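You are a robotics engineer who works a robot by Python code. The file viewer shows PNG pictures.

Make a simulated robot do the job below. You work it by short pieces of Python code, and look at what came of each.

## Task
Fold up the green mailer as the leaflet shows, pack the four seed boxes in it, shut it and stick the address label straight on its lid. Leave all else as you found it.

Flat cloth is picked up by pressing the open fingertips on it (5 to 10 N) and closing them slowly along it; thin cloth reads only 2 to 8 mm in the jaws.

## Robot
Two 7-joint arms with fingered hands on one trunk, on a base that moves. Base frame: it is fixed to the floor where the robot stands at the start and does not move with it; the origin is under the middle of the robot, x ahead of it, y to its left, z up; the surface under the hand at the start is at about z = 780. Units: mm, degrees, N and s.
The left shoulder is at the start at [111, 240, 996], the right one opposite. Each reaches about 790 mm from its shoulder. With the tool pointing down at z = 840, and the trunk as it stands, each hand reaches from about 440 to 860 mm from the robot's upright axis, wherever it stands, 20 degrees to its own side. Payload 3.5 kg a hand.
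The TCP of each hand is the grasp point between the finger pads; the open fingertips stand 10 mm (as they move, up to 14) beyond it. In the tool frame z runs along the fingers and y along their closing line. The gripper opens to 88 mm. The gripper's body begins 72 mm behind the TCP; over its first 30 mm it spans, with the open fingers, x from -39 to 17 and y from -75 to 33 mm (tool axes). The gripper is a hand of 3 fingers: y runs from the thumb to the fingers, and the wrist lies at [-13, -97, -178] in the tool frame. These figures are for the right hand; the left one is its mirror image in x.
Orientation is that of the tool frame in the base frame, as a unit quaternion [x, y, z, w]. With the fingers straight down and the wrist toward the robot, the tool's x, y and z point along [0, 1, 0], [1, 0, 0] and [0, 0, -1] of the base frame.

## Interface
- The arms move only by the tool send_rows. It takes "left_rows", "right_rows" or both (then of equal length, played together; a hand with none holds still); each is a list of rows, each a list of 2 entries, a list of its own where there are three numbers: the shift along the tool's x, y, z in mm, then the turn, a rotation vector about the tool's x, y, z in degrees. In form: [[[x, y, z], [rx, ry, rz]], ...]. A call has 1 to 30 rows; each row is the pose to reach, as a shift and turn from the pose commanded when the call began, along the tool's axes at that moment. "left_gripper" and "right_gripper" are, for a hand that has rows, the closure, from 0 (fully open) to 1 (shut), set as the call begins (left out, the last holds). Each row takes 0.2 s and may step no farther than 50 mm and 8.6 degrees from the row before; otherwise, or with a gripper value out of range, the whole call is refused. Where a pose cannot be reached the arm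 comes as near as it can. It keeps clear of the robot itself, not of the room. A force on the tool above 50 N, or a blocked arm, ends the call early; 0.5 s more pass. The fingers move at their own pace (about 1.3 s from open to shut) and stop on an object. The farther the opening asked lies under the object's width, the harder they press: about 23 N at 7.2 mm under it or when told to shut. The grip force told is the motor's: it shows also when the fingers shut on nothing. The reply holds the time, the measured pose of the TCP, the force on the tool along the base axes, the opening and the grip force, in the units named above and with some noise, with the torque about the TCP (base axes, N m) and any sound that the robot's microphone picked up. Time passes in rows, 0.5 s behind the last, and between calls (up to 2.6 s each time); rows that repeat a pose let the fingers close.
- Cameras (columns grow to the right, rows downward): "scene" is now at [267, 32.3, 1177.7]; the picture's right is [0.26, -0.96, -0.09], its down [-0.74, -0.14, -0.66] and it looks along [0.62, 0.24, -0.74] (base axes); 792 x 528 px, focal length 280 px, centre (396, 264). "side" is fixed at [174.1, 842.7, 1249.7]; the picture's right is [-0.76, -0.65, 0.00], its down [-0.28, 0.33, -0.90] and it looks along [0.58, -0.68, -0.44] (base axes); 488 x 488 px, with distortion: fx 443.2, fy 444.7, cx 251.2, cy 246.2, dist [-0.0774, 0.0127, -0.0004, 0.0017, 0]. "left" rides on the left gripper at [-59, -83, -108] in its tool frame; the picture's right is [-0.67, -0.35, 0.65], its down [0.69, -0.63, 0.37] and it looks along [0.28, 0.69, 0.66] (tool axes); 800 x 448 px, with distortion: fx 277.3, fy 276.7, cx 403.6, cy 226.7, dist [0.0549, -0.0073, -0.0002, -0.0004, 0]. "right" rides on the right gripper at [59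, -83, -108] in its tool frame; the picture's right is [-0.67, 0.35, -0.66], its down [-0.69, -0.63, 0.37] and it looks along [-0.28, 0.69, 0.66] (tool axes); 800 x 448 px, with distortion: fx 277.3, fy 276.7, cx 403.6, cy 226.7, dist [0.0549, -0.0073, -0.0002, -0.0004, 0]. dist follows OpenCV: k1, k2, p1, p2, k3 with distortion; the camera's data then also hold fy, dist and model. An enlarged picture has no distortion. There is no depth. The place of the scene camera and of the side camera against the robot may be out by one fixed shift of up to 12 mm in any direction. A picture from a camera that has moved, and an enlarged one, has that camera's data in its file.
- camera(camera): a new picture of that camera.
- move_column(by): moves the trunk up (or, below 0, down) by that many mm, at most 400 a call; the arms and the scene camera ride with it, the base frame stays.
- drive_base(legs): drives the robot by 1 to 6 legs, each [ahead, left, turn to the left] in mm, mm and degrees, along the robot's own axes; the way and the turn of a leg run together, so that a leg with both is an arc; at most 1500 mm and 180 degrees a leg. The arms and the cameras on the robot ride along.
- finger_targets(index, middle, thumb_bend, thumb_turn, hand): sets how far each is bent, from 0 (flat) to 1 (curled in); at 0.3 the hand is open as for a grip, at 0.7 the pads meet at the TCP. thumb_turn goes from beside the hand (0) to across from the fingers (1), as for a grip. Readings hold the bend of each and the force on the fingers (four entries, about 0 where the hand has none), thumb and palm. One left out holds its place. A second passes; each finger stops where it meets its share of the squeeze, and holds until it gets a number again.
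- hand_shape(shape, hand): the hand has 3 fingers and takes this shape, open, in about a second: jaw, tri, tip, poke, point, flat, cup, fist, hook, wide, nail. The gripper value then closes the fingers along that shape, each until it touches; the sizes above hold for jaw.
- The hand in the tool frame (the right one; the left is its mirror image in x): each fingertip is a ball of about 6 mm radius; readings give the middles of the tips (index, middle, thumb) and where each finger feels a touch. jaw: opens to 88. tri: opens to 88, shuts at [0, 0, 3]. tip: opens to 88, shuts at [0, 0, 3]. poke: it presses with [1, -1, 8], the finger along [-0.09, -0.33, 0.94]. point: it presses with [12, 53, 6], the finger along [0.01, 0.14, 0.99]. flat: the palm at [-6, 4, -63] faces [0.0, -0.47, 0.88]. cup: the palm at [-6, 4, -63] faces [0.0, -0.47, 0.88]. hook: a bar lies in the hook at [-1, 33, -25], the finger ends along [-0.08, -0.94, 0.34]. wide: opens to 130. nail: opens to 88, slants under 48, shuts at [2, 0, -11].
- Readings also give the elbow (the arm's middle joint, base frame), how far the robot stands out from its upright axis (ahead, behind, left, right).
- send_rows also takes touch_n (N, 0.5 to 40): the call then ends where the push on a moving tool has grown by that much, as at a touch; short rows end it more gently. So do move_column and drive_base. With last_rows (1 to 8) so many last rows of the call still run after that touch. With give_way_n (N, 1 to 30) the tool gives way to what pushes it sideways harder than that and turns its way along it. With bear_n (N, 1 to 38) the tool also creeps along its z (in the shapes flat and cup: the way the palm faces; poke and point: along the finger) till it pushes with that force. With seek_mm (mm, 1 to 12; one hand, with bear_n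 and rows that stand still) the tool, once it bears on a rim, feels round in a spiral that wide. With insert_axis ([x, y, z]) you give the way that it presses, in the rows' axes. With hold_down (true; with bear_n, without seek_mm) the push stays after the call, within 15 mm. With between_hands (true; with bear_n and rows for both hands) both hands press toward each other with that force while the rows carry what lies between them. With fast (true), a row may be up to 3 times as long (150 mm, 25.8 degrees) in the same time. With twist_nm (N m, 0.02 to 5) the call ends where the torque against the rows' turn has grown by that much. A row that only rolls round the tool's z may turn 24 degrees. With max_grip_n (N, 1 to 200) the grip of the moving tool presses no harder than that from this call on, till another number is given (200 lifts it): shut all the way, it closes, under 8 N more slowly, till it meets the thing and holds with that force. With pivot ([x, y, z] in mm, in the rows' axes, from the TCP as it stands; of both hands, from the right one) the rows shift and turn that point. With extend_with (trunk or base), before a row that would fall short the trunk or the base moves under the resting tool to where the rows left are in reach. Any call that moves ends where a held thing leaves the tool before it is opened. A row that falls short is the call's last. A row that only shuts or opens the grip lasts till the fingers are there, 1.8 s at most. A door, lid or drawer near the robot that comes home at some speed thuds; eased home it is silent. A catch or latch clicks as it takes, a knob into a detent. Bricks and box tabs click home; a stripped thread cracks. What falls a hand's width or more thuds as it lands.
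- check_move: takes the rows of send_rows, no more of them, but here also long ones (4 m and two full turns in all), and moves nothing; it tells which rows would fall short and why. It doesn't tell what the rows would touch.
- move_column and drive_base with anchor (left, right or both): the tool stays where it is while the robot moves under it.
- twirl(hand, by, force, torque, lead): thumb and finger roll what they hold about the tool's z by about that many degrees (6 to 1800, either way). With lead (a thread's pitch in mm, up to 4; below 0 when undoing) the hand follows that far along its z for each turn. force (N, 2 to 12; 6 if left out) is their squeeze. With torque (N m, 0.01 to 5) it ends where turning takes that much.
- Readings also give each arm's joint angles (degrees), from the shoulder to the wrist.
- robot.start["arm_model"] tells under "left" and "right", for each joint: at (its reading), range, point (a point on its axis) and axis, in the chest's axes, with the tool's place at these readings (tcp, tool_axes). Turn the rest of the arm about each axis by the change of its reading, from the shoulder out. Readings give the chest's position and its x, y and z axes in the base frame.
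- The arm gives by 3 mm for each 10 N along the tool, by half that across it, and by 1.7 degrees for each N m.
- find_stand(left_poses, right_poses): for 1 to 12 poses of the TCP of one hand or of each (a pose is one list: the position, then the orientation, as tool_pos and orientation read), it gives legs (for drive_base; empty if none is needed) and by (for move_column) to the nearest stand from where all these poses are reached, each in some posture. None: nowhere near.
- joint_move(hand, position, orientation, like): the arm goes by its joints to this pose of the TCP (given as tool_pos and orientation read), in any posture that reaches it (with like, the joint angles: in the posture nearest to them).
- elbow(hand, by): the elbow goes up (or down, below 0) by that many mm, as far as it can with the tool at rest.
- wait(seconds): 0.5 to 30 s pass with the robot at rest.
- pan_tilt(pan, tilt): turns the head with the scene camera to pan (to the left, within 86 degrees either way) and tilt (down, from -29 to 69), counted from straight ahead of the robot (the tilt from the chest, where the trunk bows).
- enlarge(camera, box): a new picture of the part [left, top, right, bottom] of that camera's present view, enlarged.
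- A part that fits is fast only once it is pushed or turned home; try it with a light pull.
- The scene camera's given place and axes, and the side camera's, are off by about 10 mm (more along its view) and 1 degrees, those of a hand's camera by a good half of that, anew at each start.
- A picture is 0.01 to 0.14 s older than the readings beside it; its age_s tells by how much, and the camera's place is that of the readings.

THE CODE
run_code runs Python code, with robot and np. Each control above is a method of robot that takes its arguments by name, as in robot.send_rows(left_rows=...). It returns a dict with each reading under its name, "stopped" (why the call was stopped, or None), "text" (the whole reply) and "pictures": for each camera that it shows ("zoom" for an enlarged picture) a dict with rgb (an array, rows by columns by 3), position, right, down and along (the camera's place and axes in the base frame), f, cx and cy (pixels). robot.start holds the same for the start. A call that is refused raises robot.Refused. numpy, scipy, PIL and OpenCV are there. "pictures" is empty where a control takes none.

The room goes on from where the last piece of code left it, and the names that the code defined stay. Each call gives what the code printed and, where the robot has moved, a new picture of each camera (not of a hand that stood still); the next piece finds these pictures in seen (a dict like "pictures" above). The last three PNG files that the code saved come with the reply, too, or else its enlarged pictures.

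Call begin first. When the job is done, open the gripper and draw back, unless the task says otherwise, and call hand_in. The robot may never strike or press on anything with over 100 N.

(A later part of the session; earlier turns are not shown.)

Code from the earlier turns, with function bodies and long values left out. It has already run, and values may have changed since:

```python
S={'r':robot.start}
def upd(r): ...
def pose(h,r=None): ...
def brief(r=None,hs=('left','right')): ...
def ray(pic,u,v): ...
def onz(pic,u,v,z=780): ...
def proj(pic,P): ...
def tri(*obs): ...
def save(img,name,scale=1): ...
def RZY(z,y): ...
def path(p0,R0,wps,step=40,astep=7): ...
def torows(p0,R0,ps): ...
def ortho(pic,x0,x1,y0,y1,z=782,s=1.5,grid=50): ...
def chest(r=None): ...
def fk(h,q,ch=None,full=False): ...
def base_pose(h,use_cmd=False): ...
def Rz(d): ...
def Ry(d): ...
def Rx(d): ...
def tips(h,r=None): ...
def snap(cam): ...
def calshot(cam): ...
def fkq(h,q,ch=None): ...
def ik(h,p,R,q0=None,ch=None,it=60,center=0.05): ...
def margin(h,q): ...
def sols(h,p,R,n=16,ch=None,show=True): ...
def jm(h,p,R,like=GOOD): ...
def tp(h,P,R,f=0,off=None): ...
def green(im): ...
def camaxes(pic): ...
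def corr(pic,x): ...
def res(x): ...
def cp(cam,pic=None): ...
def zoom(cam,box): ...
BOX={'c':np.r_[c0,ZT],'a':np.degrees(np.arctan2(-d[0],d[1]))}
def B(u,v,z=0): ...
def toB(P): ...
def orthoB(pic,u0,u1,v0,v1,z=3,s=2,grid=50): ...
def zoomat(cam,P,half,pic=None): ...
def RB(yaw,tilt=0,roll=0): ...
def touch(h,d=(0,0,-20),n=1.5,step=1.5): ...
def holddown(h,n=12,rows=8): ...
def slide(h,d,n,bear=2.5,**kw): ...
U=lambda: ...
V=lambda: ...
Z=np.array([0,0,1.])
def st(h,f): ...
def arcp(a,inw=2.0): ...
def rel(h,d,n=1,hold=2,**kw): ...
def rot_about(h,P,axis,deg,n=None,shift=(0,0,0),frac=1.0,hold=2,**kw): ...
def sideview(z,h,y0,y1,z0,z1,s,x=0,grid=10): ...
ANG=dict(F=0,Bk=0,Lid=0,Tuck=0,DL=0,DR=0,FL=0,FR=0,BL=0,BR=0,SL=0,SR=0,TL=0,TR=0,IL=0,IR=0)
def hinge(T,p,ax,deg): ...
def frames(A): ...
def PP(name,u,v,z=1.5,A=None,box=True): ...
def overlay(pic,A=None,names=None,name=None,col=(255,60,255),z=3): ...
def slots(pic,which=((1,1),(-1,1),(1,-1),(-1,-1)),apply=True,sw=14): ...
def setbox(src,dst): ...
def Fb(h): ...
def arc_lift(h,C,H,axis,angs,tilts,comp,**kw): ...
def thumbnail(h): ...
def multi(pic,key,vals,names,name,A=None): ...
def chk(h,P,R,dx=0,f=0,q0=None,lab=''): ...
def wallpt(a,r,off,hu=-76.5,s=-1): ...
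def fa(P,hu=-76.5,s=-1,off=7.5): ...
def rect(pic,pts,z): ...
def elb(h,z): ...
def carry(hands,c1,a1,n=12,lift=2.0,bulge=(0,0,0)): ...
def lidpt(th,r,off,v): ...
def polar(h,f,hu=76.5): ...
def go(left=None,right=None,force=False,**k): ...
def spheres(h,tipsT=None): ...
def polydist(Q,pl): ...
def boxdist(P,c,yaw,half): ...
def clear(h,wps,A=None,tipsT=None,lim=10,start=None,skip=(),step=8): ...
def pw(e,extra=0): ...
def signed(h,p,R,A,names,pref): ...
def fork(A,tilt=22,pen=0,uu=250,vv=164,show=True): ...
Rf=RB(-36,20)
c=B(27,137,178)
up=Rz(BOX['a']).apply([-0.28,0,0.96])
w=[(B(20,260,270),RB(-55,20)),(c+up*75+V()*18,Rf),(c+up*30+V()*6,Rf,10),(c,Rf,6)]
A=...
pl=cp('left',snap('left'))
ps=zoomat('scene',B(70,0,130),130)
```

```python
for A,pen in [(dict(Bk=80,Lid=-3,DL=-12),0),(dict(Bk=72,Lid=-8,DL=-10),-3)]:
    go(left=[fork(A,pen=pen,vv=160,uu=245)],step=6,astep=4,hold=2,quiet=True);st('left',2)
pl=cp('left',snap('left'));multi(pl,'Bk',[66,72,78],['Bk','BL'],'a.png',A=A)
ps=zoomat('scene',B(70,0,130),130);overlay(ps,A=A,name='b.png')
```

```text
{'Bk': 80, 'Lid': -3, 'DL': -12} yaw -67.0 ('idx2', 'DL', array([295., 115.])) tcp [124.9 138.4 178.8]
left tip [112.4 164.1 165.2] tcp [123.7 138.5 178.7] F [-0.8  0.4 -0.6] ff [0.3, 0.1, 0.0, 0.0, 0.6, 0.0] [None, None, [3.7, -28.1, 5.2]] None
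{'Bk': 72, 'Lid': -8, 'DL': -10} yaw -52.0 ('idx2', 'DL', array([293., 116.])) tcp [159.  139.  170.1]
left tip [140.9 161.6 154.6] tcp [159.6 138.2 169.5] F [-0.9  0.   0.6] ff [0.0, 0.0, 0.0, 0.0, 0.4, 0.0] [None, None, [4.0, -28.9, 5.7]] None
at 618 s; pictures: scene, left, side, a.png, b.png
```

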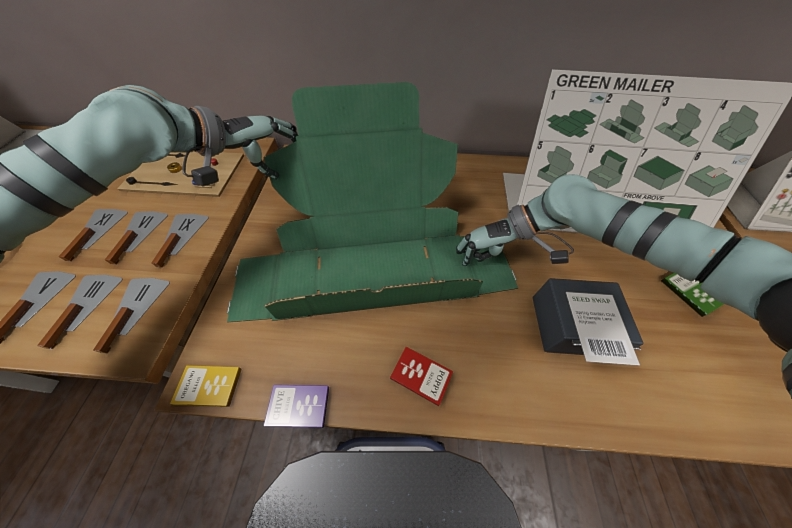

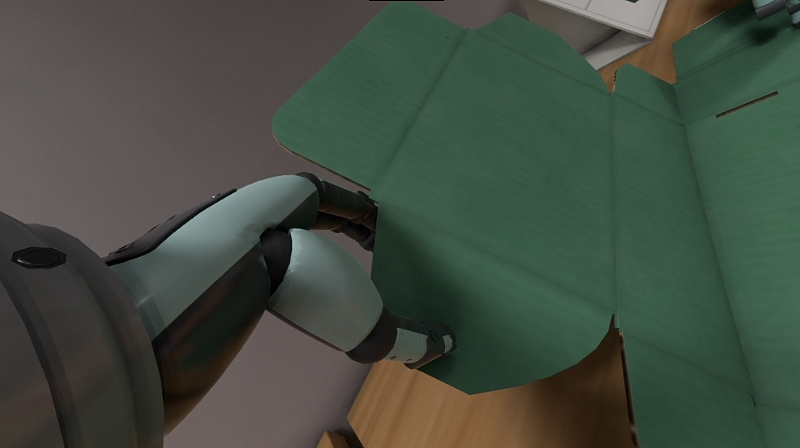

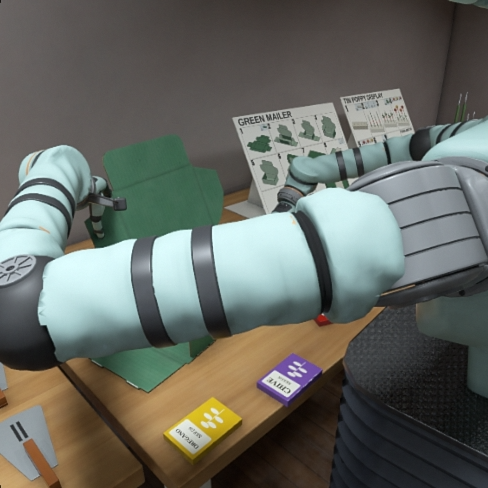

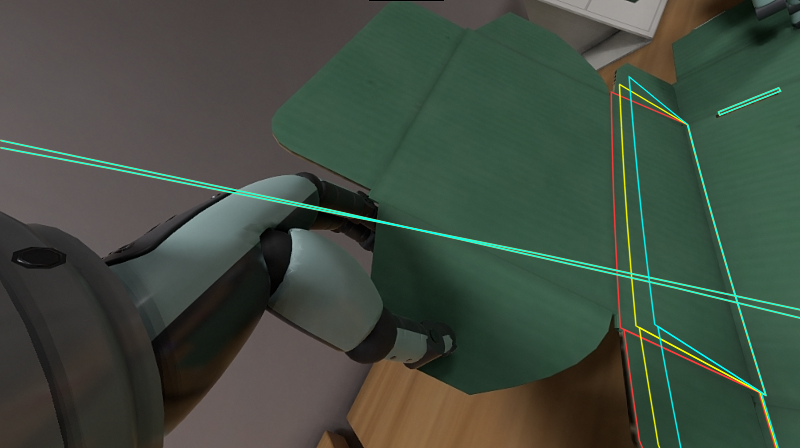

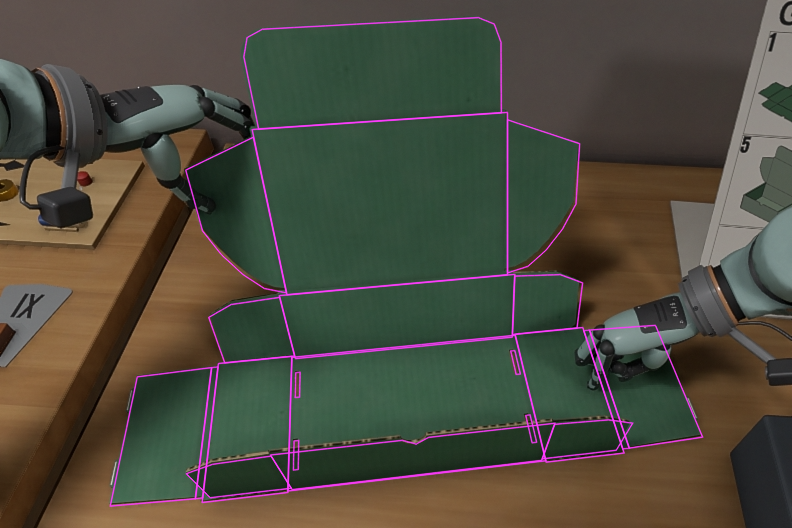

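```python
for A,pen in [(dict(Bk=76,Lid=0,DL=0),-5),(dict(Bk=84,Lid=2,DL=5),-6)]:
    p,R=fork(A,pen=pen,vv=160,uu=245)
    go(left=[(p,R)],step=8,astep=4,hold=2,quiet=True);st('left',2)
go(left=[(p-U()*4,R)],step=8,astep=4,hold=2,quiet=True);st('left',2)
pl=cp('left',snap('left'));multi(pl,'Bk',[78,84,90],['Bk','BL'],'a.png',A=A)
ps=zoomat('scene',B(70,0,130),130);overlay(ps,A=A,name='b.png')
```

```text
{'Bk': 76, 'Lid': 0, 'DL': 0} yaw -51.0 ('idx2', 'DL', array([291., 111.])) tcp [128.6 136.9 181.7]
left tip [110.6 159.1 168.3] tcp [128.8 137.2 182.6] F [ 0.7 -0.6 -0.6] ff [0.1, 0.1, 0.0, 0.0, 0.2, 0.0] None None
{'Bk': 84, 'Lid': 2, 'DL': 5} yaw -51.0 ('idx2', 'DL', array([292., 111.])) tcp [ 96.9 137.2 184.5]
left tip [ 78.7 159.5 171.5] tcp [ 96.9 137.5 185.8] F [ 0.7 -0.2 -0.2] ff [0.1, 0.0, 0.0, 0.1, 0.0, 0.0] None None
left tip [ 75.9 160.  168.9] tcp [ 94.1 138.1 183.2] F [-1.2 -1.2  1. ] ff [0.1, 0.0, 0.1, 0.0, 0.0, 0.0] None None
at 622 s; pictures: scene, left, side, a.png, b.png
```

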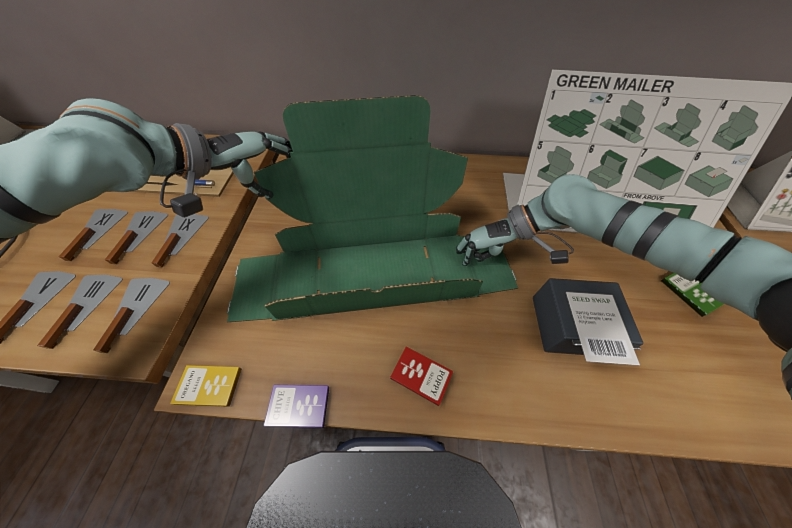

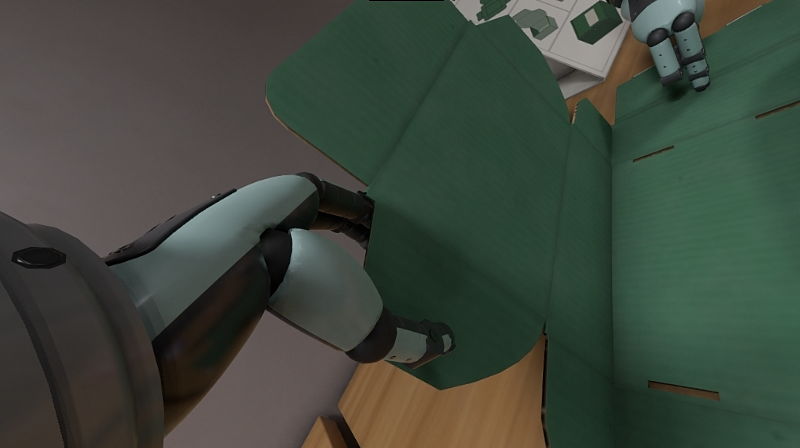

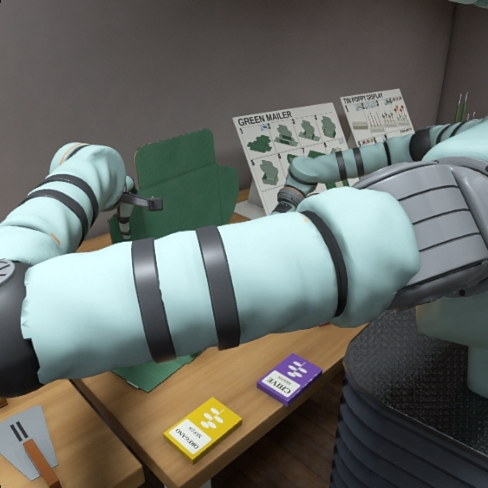

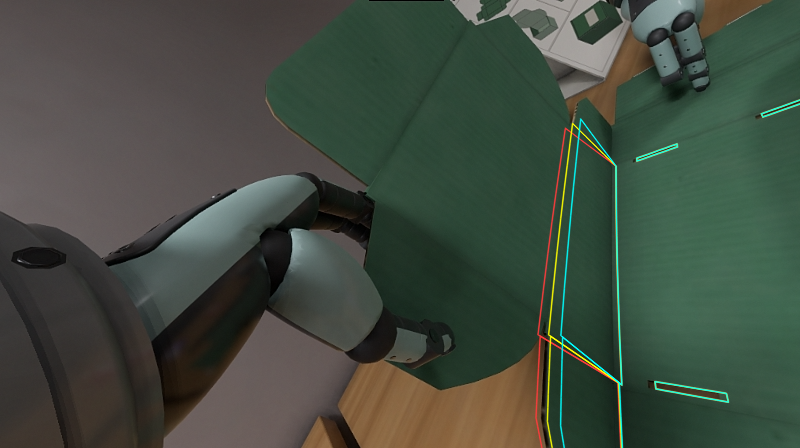

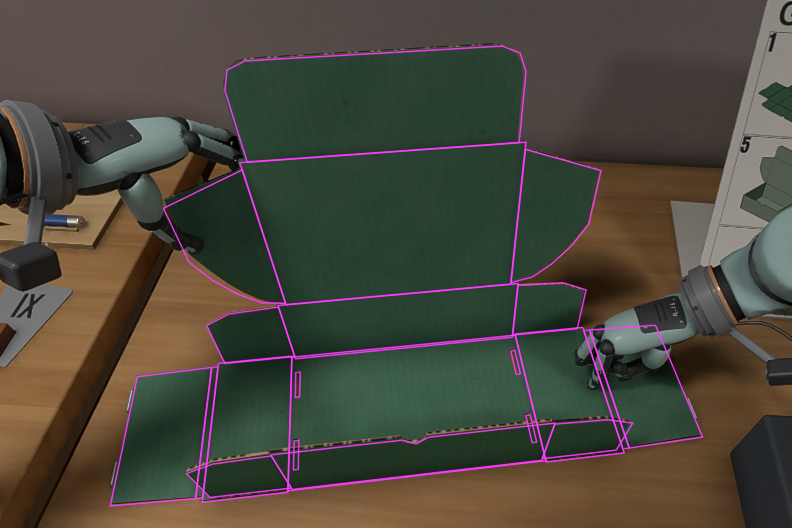

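```python
ANG.update(Bk=82,Lid=3,DL=1)
p,R=pose('left')
w=[(p+Z*60+V()*8+U()*6,R,10),(B(70,300,235),RB(-75,15))]
clear('left',w,lim=6)
go(left=w,step=25)
upd(robot.hand_shape(shape='point',hand='left'));print(S['r']['left_fingertips'])
def earpose(h,name,ang,r,z,yaw,tilt,off=7.5,A=None,f=0,roll=0):
    s=1 if name[1]=='L' else -1;uu=(76.5+z)*(1 if name[0]=='B' else -1)
    P=B(*PP(name,uu,s*(117.5+r),1.5-off,{**ANG,**(A or {}),name:ang}))
    return tp(h,P,RB(yaw,tilt,roll),f)
for ang,r,yaw,off in [(0,62,-90,16),(0,62,-90,7.5),(30,60,-85,7.5),(60,58,-80,7.5),(90,55,-75,7.5),(110,55,-70,7.5),(128,55,-65,7.5)]:
    w=earpose('left','BL',ang,r,40,yaw,15,off);print(ang,toB(w[0]),end='');clear('left',[w],A={'BL':ang},start=w,lim=12)
for ang,r,yaw,off in [(0,60,-60,16),(0,60,-60,7.5),(30,58,-70,7.5),(60,55,-80,7.5),(90,55,-90,7.5),(110,55,-95,7.5),(128,55,-100,7.5)]:
    w=earpose('left','FL',ang,r,40,yaw,10,off);print(ang,toB(w[0]),end='');clear('left',[w],A={'FL':ang,'BL':90},start=w,lim=12)
```

```text
clear left {'Lid': (-1.8, 'idx2', '1/28'), 'Tuck': (2.9, 'idx2', '1/28'), 'DL': (-1.4, 'idx2', '1/28')}
t 626.0 stopped: None
  left p [721.7, 616.4, 1012.6] z [0.1, -0.24, -0.97] y [0.37, -0.89, 0.26] F [0.2, -0.8, 0.3] gap 49.9 g 0.0 ff [0.0, 0.0, 0.1, 0.1, 0.0, 0.1]
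[[-11.1, 54.4, -0.6], [8.5, -6.3, -46.0], [-16.2, 28.7, -23.3]]
0 [109.  231.9  24.2]  clear left {'BL': (4.8, 'idx2', '1/1')}
0 [100.6 231.9  25.4]  clear left {'BL': (-3.6, 'idx2', '1/1')}
30 [ 65.3 226.4  29.7]  clear left {'BL': (-0.8, 'idx2', '1/1')}
60 [ 37.9 206.5  32.9]  clear left {'BL': (0.0, 'idx3', '1/1')}
90 [ 24.8 178.5  34.1]  clear left {'BL': (-0.0, 'idx3', '1/1')}
110 [ 20.9 158.8  34. ]  clear left {'BL': (-0.0, 'idx3', '1/1')}
128 [ 22.5 141.7  33.1]  clear left {'BL': (-0.0, 'idx3', '1/1')}
0 [-111.   229.4   30.9]  clear left {'FL': (8.4, 'idx2', '1/1')}
0 [-102.5  229.4   31.2]  clear left {'FL': (-0.1, 'idx2', '1/1')}
30 [-63.3 225.5  32.2]  clear left {'FL': (-0.0, 'idx3', '1/1')}
60 [-32.4 206.1  33. ]  clear left {'FL': (0.0, 'idx3', '1/1')}
90 [-11.8 178.5  33.4]  clear left {'FL': (0.0, 'idx3', '1/1')}
110 [ -8.  158.   33.3]  clear left {'FL': (-0.0, 'idx3', '1/1')}
128 [ -9.8 140.3  33.1]  clear left {'FL': (0.0, 'idx3', '1/1'), 'BL': (7.0, 'mid1', '1/1')}
at 628 s; pictures: scene, left, side
```

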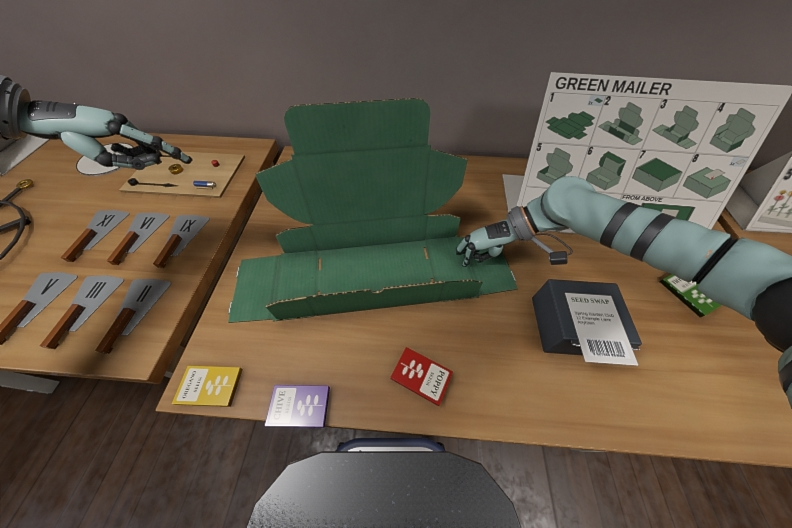

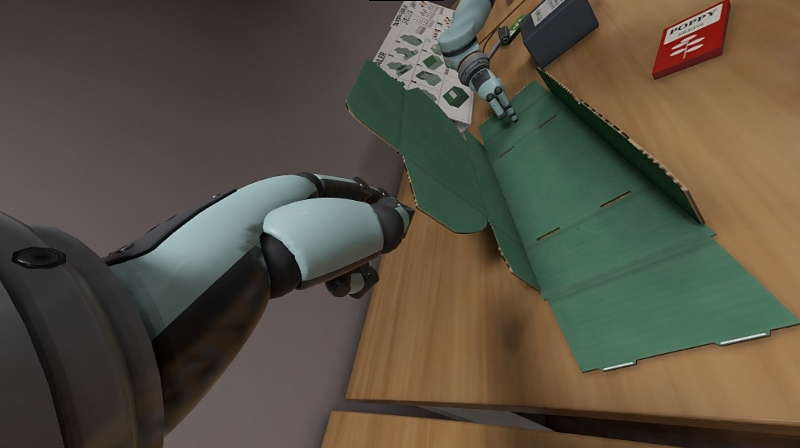

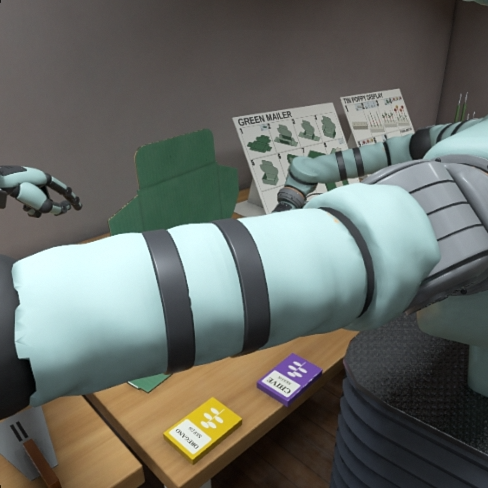

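```python
w0=earpose('left','BL',0,62,40,-88,15,20)
w=[(w0[0]+V()*45+Z*70,w0[1]),(w0[0]+V()*25+Z*10,w0[1],15),w0+(10,)]
clear('left',w)
go(left=w[:1],step=25,quiet=True);print(S['r']['left_elbow'])
go(left=w[1:],step=25,touch_n=4);print(S['r']['left_elbow'])
if not S['r']['stopped']:
    for ang,r,yaw in [(15,61,-87),(30,60,-85),(45,59,-82),(60,58,-80),(75,56,-78),(90,55,-75)]:
        go(left=[earpose('left','BL',ang,r,40,yaw,15)],step=8,quiet=True);st('left',0)
pl=cp('left',snap('left'));overlay(pl,A={'BL':90},name='a.png',names=['BL','Bk','FL'])
ps=zoomat('scene',B(30,130,50),60);overlay(ps,A={'BL':90},name='b.png')
```

```text
clear left {'BL': (8.5, 'idx2', '31/31')}
[464.8, 746.3, 1024.5]
t 634.0 stopped: None
  left p [772.0, 554.2, 802.7] z [0.05, -0.25, -0.97] y [0.15, -0.95, 0.26] F [0.4, 0.6, 0.1] gap 80.5 g 0.2 ff [0.0, 0.1, 0.0, 0.0, 0.0, 0.0]
[478.3, 718.6, 988.0]
left tip [ 73.7 179.1  41.6] tcp [ 81.7 230.   27.7] F [ 0.1  0.1 -0.9] ff [0.6, 0.0, 0.0, 0.0, 0.0, 0.0] [[-17.0, 52.9, -0.5], None, None] None
left tip [ 60.2 173.5  42.1] tcp [ 66.8 224.5  27.9] F [0.8 1.3 0.2] ff [1.5, 0.0, 0.0, 0.0, 0.0, 0.0] [[-14.9, 56.4, 3.3], None, None] None
left tip [ 44.5 164.5  48.5] tcp [ 48.1 215.7  34. ] F [ 0.4  0.8 -0.5] ff [1.8, 0.1, 0.0, 0.0, 0.0, 0.1] [[-15.1, 56.8, 4.1], None, None] None
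left tip [ 34.5 152.   47.1] tcp [ 38.  204.8  32.9] F [0.8 1.6 1. ] ff [1.7, 0.0, 0.0, 0.1, 0.0, 0.0] [[-16.2, 56.6, 3.5], None, None] None
left tip [ 29.8 138.8  48.9] tcp [ 32.  191.7  34.8] F [ 0.5  0.4 -0.5] ff [1.0, 0.0, 0.0, 0.0, 0.0, 0.0] [[-16.0, 57.0, 4.3], None, None] None
left tip [ 29.3 124.7  49.3] tcp [ 26.5 176.4  35.1] F [ 1.2  0.6 -0.7] ff [0.9, 0.0, 0.0, 0.0, 0.1, 0.1] [[-15.6, 57.2, 4.3], None, None] None
at 640 s; pictures: scene, left, side, a.png, b.png
```

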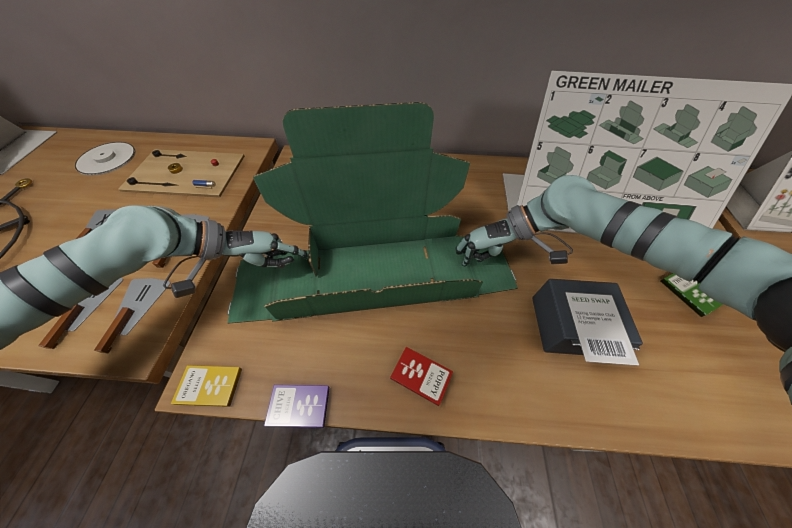

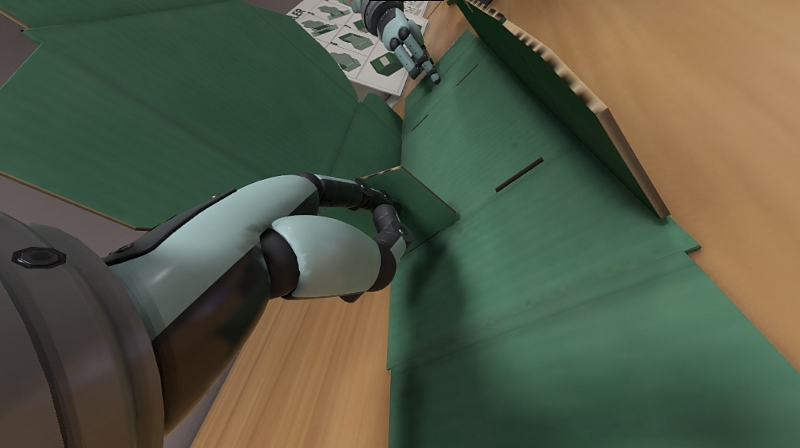

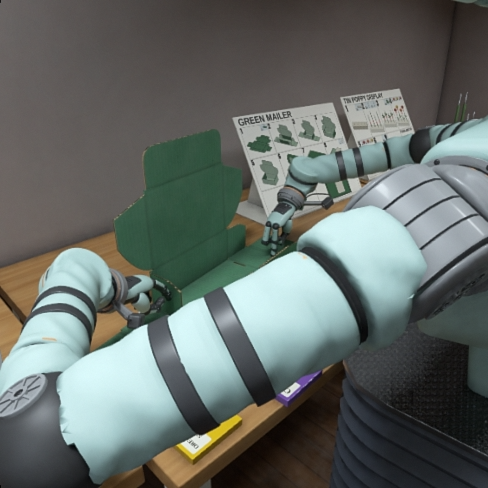

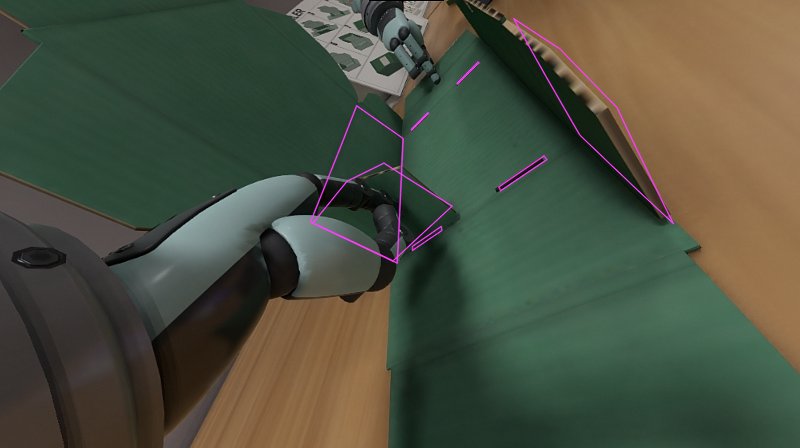

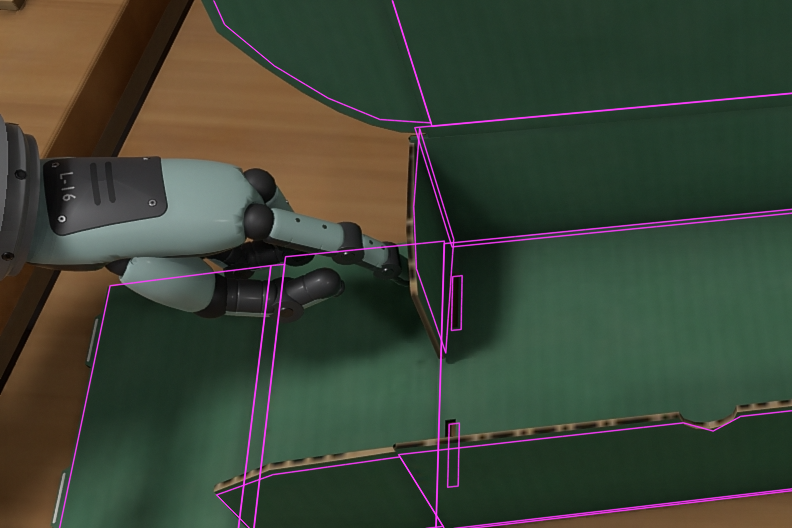

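```python
ANG['Bk']=86
for ang,r,yaw in [(102,55,-72),(112,55,-70),(122,55,-68)]:
    go(left=[earpose('left','BL',ang,r,40,yaw,15)],step=6,quiet=True);st('left',0)
ps=zoomat('scene',B(30,130,50),50);multi(ps,'BL',[112,122,132],['BL'],'a.png')
go(left=[earpose('left','BL',95,55,40,-74,15),earpose('left','BL',65,58,40,-78,15)],step=8,hold=3,quiet=True);st('left',0)
ps=zoomat('scene',B(30,130,50),50);multi(ps,'BL',[80,90,100],['BL'],'b.png')
```

```text
left tip [ 24.3 113.4  44.5] tcp [ 19.8 165.1  31. ] F [0.1 1.3 0.7] ff [0.7, 0.0, 0.1, 0.0, 0.0, 0.0] [[-9.1, 57.8, 3.9], None, None] None
left tip [ 25.5 105.6  44.9] tcp [ 19.3 156.6  31.7] F [0.7 0.4 0. ] ff [0.9, 0.1, 0.1, 0.0, 0.0, 0.0] [[-8.4, 57.8, 3.8], None, None] None
left tip [27.7 94.9 43.8] tcp [ 20.  145.6  30.5] F [ 0.4  0.5 -0.5] ff [0.9, 0.0, 0.1, 0.0, 0.0, 0.1] [[-9.4, 58.1, 4.0], None, None] None
left tip [ 31.6 148.5  44.3] tcp [ 31.8 200.3  31. ] F [-0.   0.8  0.6] ff [0.0, 0.0, 0.1, 0.1, 0.0, 0.0] None None
at 645 s; pictures: scene, left, side, a.png, b.png
```

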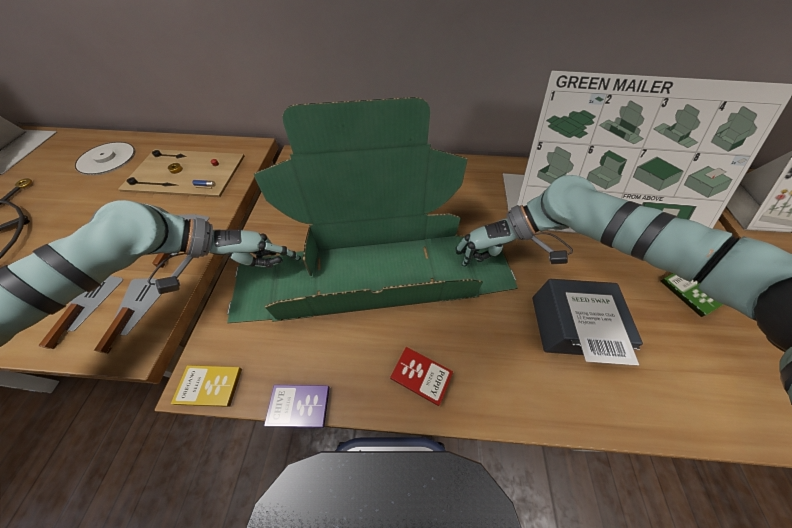

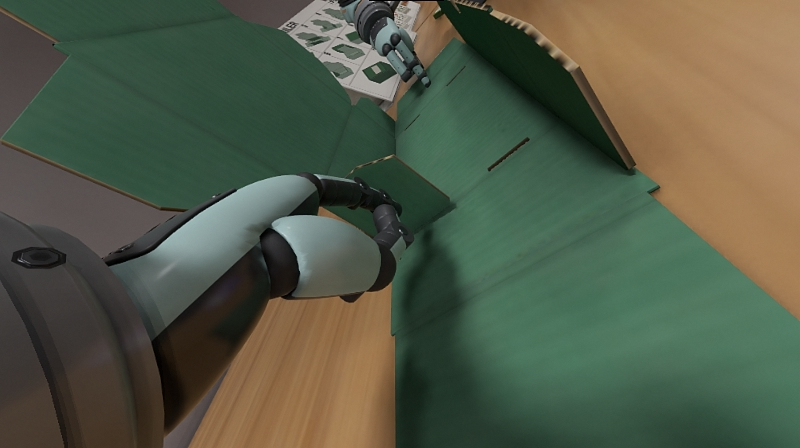

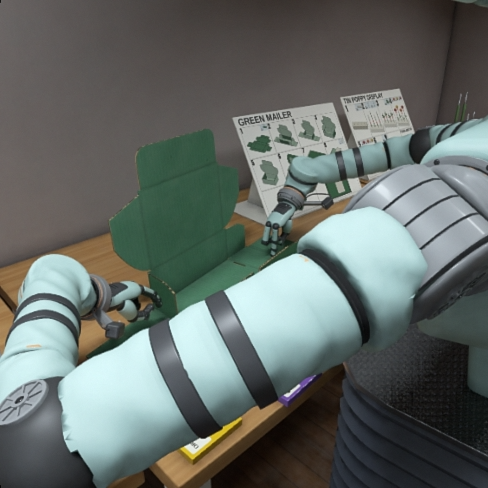

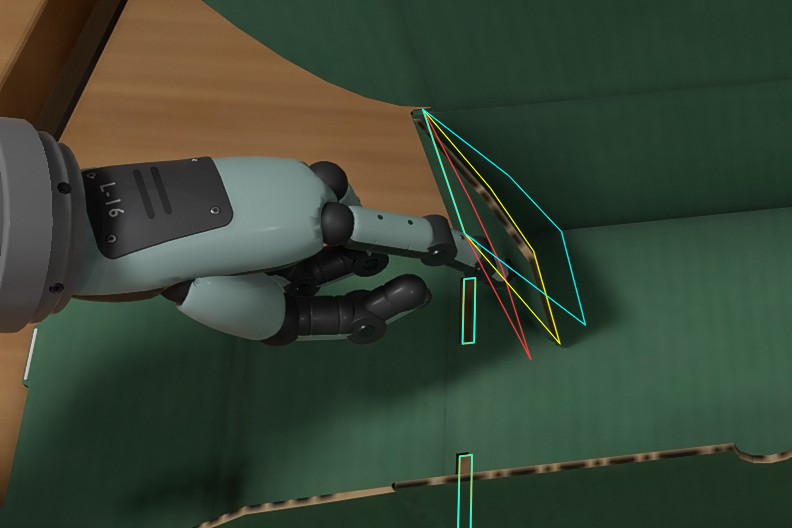

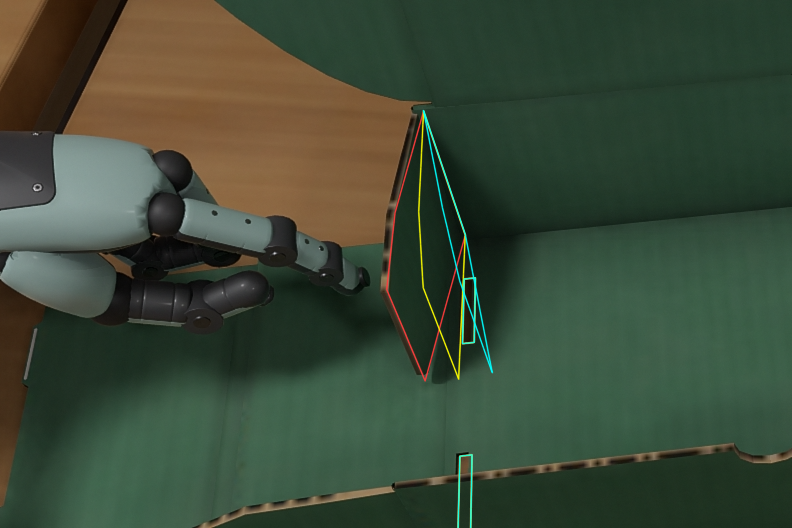

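```python
go(left=[earpose('left','BL',95,55,40,-74,15),earpose('left','BL',115,55,40,-70,15)],step=8,quiet=True)
go(left=[earpose('left','BL',131,55,40,-68,15)],step=6,hold=2,quiet=True);st('left',0)
ps=zoomat('scene',B(30,130,50),50);multi(ps,'BL',[121,131,141],['BL'],'a.png')
go(left=[earpose('left','BL',105,55,40,-74,15),earpose('left','BL',72,58,40,-78,15)],step=8,hold=3,quiet=True);st('left',0)
ps=zoomat('scene',B(30,130,50),50);multi(ps,'BL',[80,90,100],['BL'],'b.png')
pl=cp('left',snap('left'));multi(pl,'F',[85,90,95],['FL','F'],'c.png')
```

```text
left tip [35.6 85.8 45.6] tcp [ 26.4 137.   31.3] F [-1.6  1.4  0. ] ff [1.0, 0.0, 0.0, 0.1, 0.0, 0.0] [[-7.7, 58.7, 4.1], None, None] None
left tip [ 24.9 142.4  45.8] tcp [ 25.  194.5  31.7] F [ 0.1 -0.   0.1] ff [0.1, 0.0, 0.0, 0.0, 0.0, 0.1] None None
at 651 s; pictures: scene, left, side, a.png, b.png, c.png
```

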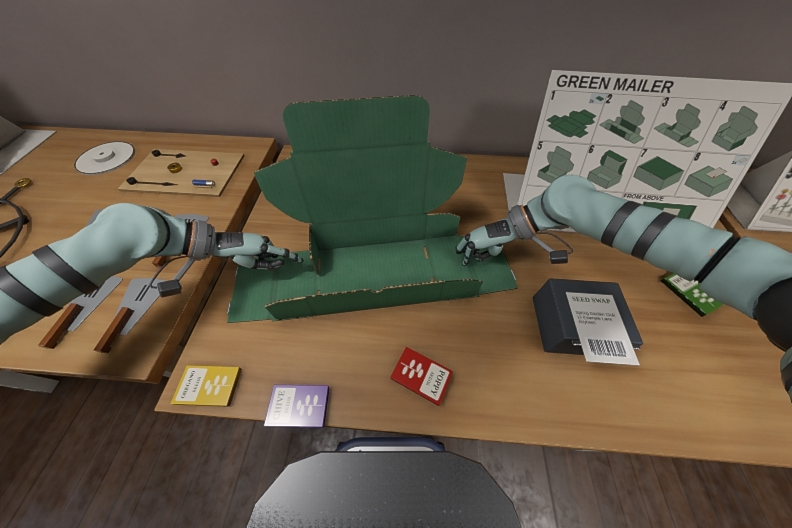

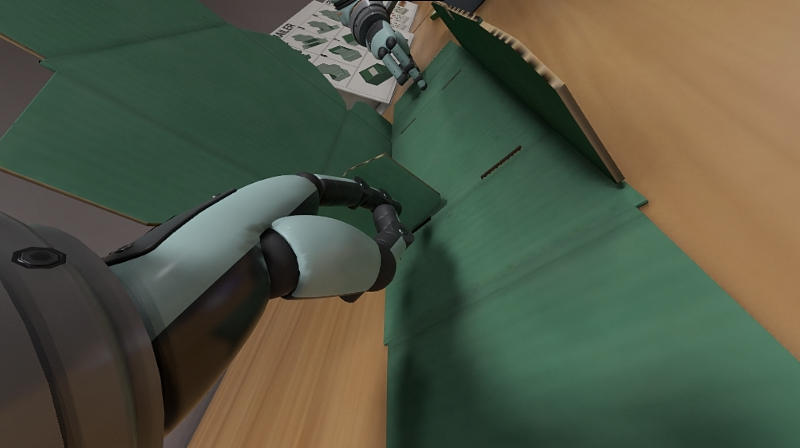

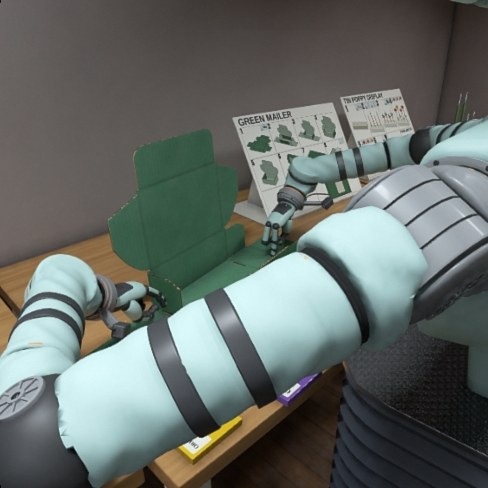

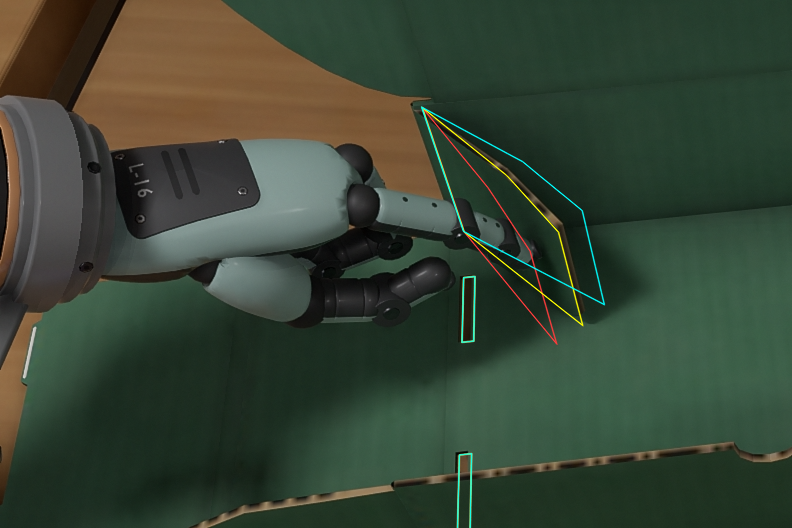

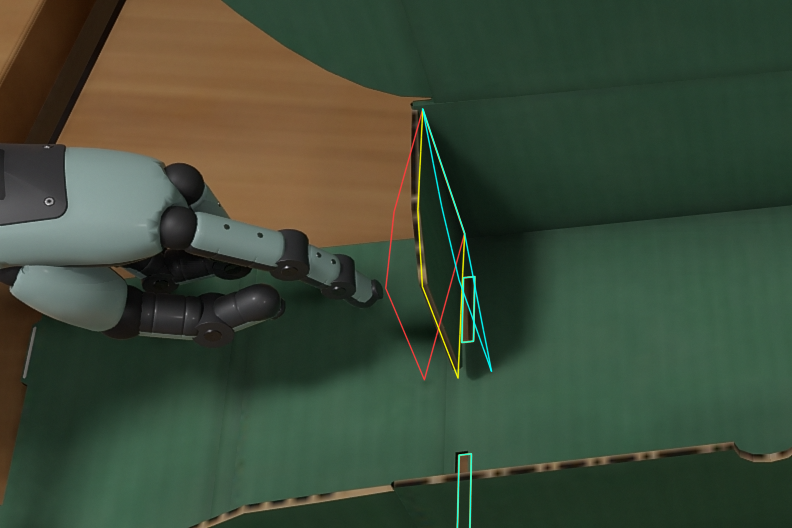

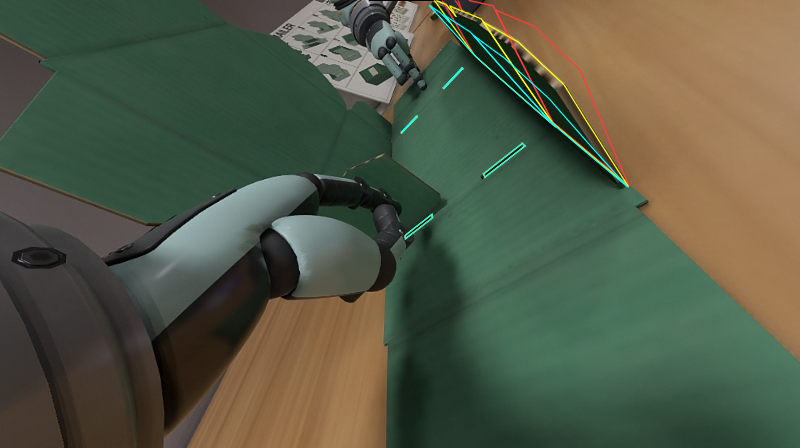

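```python
ANG.update(BL=90,Bk=84,F=90)
w0=earpose('left','FL',0,58,40,-72,10,20)
p,R=pose('left')
w=[(p+V()*70+Z*5,R),(w0[0]+V()*42+Z*5,w0[1]),w0+(10,)]
clear('left',w,lim=12)
for ang,r,yaw,off in [(0,58,-72,7.5),(20,58,-76,7.5),(45,56,-80,7.5),(90,55,-90,7.5),(110,55,-95,7.5),(131,55,-100,7.5)]:
    ww=earpose('left','FL',ang,r,40,yaw,10,off);print(ang,toB(ww[0]),end='');clear('left',[ww],A={'FL':ang},start=ww,lim=12)
go(left=w[:2],step=20,quiet=True);print(S['r']['left_elbow'])
go(left=w[2:],step=25,touch_n=4);print(S['r']['left_elbow'])
```

```text
clear left ok
0 [-89.8 228.3  31.8]  clear left {'FL': (-0.5, 'idx2', '1/1')}
20 [-65.8 227.6  31.8]  clear left {'FL': (-0.4, 'idx2', '1/1')}
45 [-40.6 215.5  31.8]  clear left {'FL': (-0.4, 'idx2', '1/1')}
90 [-10.7 177.   31.8]  clear left {'FL': (-0.4, 'idx2', '1/1')}
110 [ -7.  156.6  31.8]  clear left {'FL': (-0.4, 'idx2', '1/1')}
131 [-10.4 136.4  31.8]  clear left {'FL': (-0.4, 'idx2', '1/1'), 'BL': (4.8, 'mid1', '1/1')}
[299.6, 827.7, 1109.4]
t 656.2 stopped: None
  left p [560.5, 523.3, 809.8] z [0.07, -0.15, -0.99] y [0.42, -0.89, 0.17] F [-0.1, -0.3, 2.0] gap 80.7 g 0.0 ff [0.0, 0.1, 0.1, 0.1, 0.0, 0.1]
[326.1, 821.1, 1086.6]
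at 656 s; pictures: scene, left, side
```

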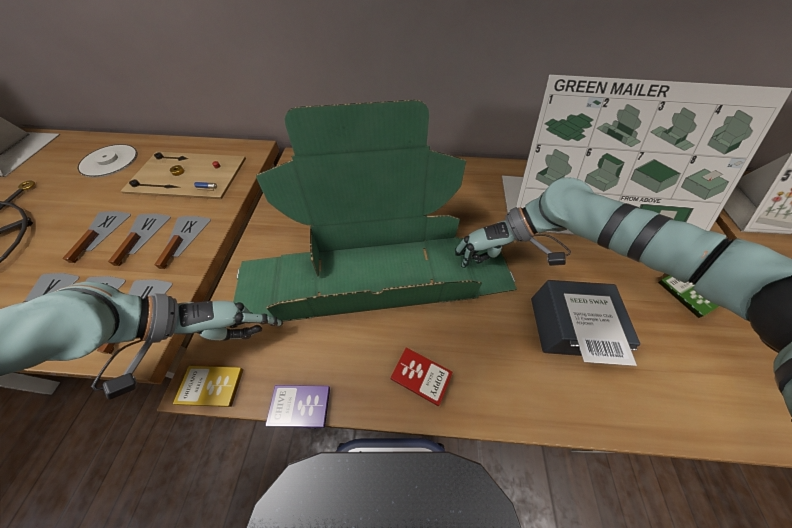

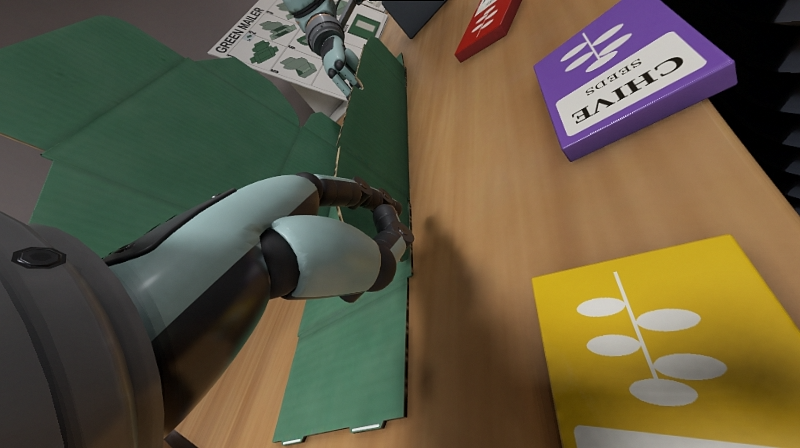

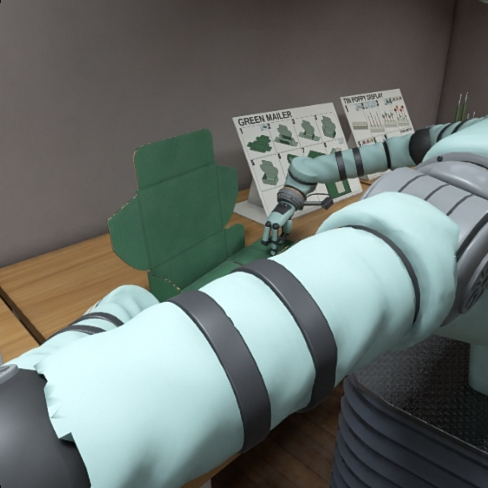

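```python
def sweep(h,name,seq,tilt,z=40,step=8):
    for ang,r,yaw in seq:
        go(**{h:[earpose(h,name,ang,r,z,yaw,tilt)]},step=step,quiet=True);st(h,0)
        if S['r']['stopped'] or S['r'][h+'_finger forces'][0]>5: print('!!!');return False
    return True
ok=sweep('left','FL',[(15,58,-75),(30,57,-78),(45,56,-80),(60,55,-83),(75,55,-86),(90,55,-88),(105,55,-90),(118,55,-92),(130,55,-93)],10)
ps=zoomat('scene',B(-30,130,50),50);multi(ps,'FL',[121,131,141],['FL'],'a.png')
if ok:
    go(left=[earpose('left','FL',105,55,40,-90,10),earpose('left','FL',70,58,40,-86,10)],step=8,hold=3,quiet=True);st('left',0)
    ps=zoomat('scene',B(-30,130,50),50);multi(ps,'FL',[80,90,100],['FL'],'b.png')
```

```text
left tip [-69.4 176.6  40.5] tcp [-71.6 230.   31. ] F [-0.7  0.5  1. ] ff [0.7, 0.0, 0.1, 0.1, 0.0, 0.1] [[-6.8, 55.1, 0.3], None, None] None
left tip [-57.2 171.   42.1] tcp [-55.7 224.2  33. ] F [-1.5  0.3 -0.4] ff [1.3, 0.0, 0.1, 0.0, 0.0, 0.0] [[-9.3, 57.0, 4.8], None, None] None
left tip [-40.1 162.3  41.7] tcp [-38.8 214.7  32.9] F [-1.3  0.4  0.1] ff [1.1, 0.0, 0.1, 0.0, 0.1, 0.1] [[-7.7, 56.8, 3.4], None, None] None
left tip [-30.3 150.3  42.5] tcp [-26.  203.4  33.3] F [0.1 1.8 0.8] ff [1.1, 0.0, 0.0, 0.1, 0.0, 0.0] [[-7.3, 57.5, 4.2], None, None] None
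left tip [-27.7 139.5  43.6] tcp [-19.8 192.1  32.7] F [-0.3  1.4 -0.7] ff [0.8, 0.0, 0.1, 0.0, 0.0, 0.1] [[-8.4, 58.1, 3.8], None, None] None
left tip [-21.4 124.3  39.1] tcp [-11.1 177.4  29.9] F [ 0.   0.2 -0.4] ff [0.7, 0.1, 0.1, 0.0, 0.0, 0.0] [[-8.6, 57.9, 4.4], None, None] None
left tip [-21.  112.1  40.9] tcp [ -9.7 163.6  32. ] F [-0.6  0.7 -0.2] ff [0.7, 0.0, 0.0, 0.0, 0.0, 0.0] [[-14.9, 56.2, 4.2], None, None] None
left tip [-24.3  97.6  42.1] tcp [ -9.9 148.1  33. ] F [-0.   0.8  0.1] ff [1.0, 0.1, 0.0, 0.0, 0.0, 0.0] [[-16.2, 56.0, 3.8], None, None] None
left tip [-30.   85.6  41.7] tcp [-15.3 137.5  32.4] F [ 0.2  1.6 -0.7] ff [1.2, 0.1, 0.0, 0.0, 0.1, 0.1] [[-15.6, 58.8, 3.9], None, None] None
left tip [-25.2 146.6  42.1] tcp [-17.4 198.5  32.6] F [ 0.1 -0.1  0. ] ff [0.0, 0.0, 0.0, 0.0, 0.0, 0.1] None None
at 668 s; pictures: scene, left, side, a.png, b.png
```

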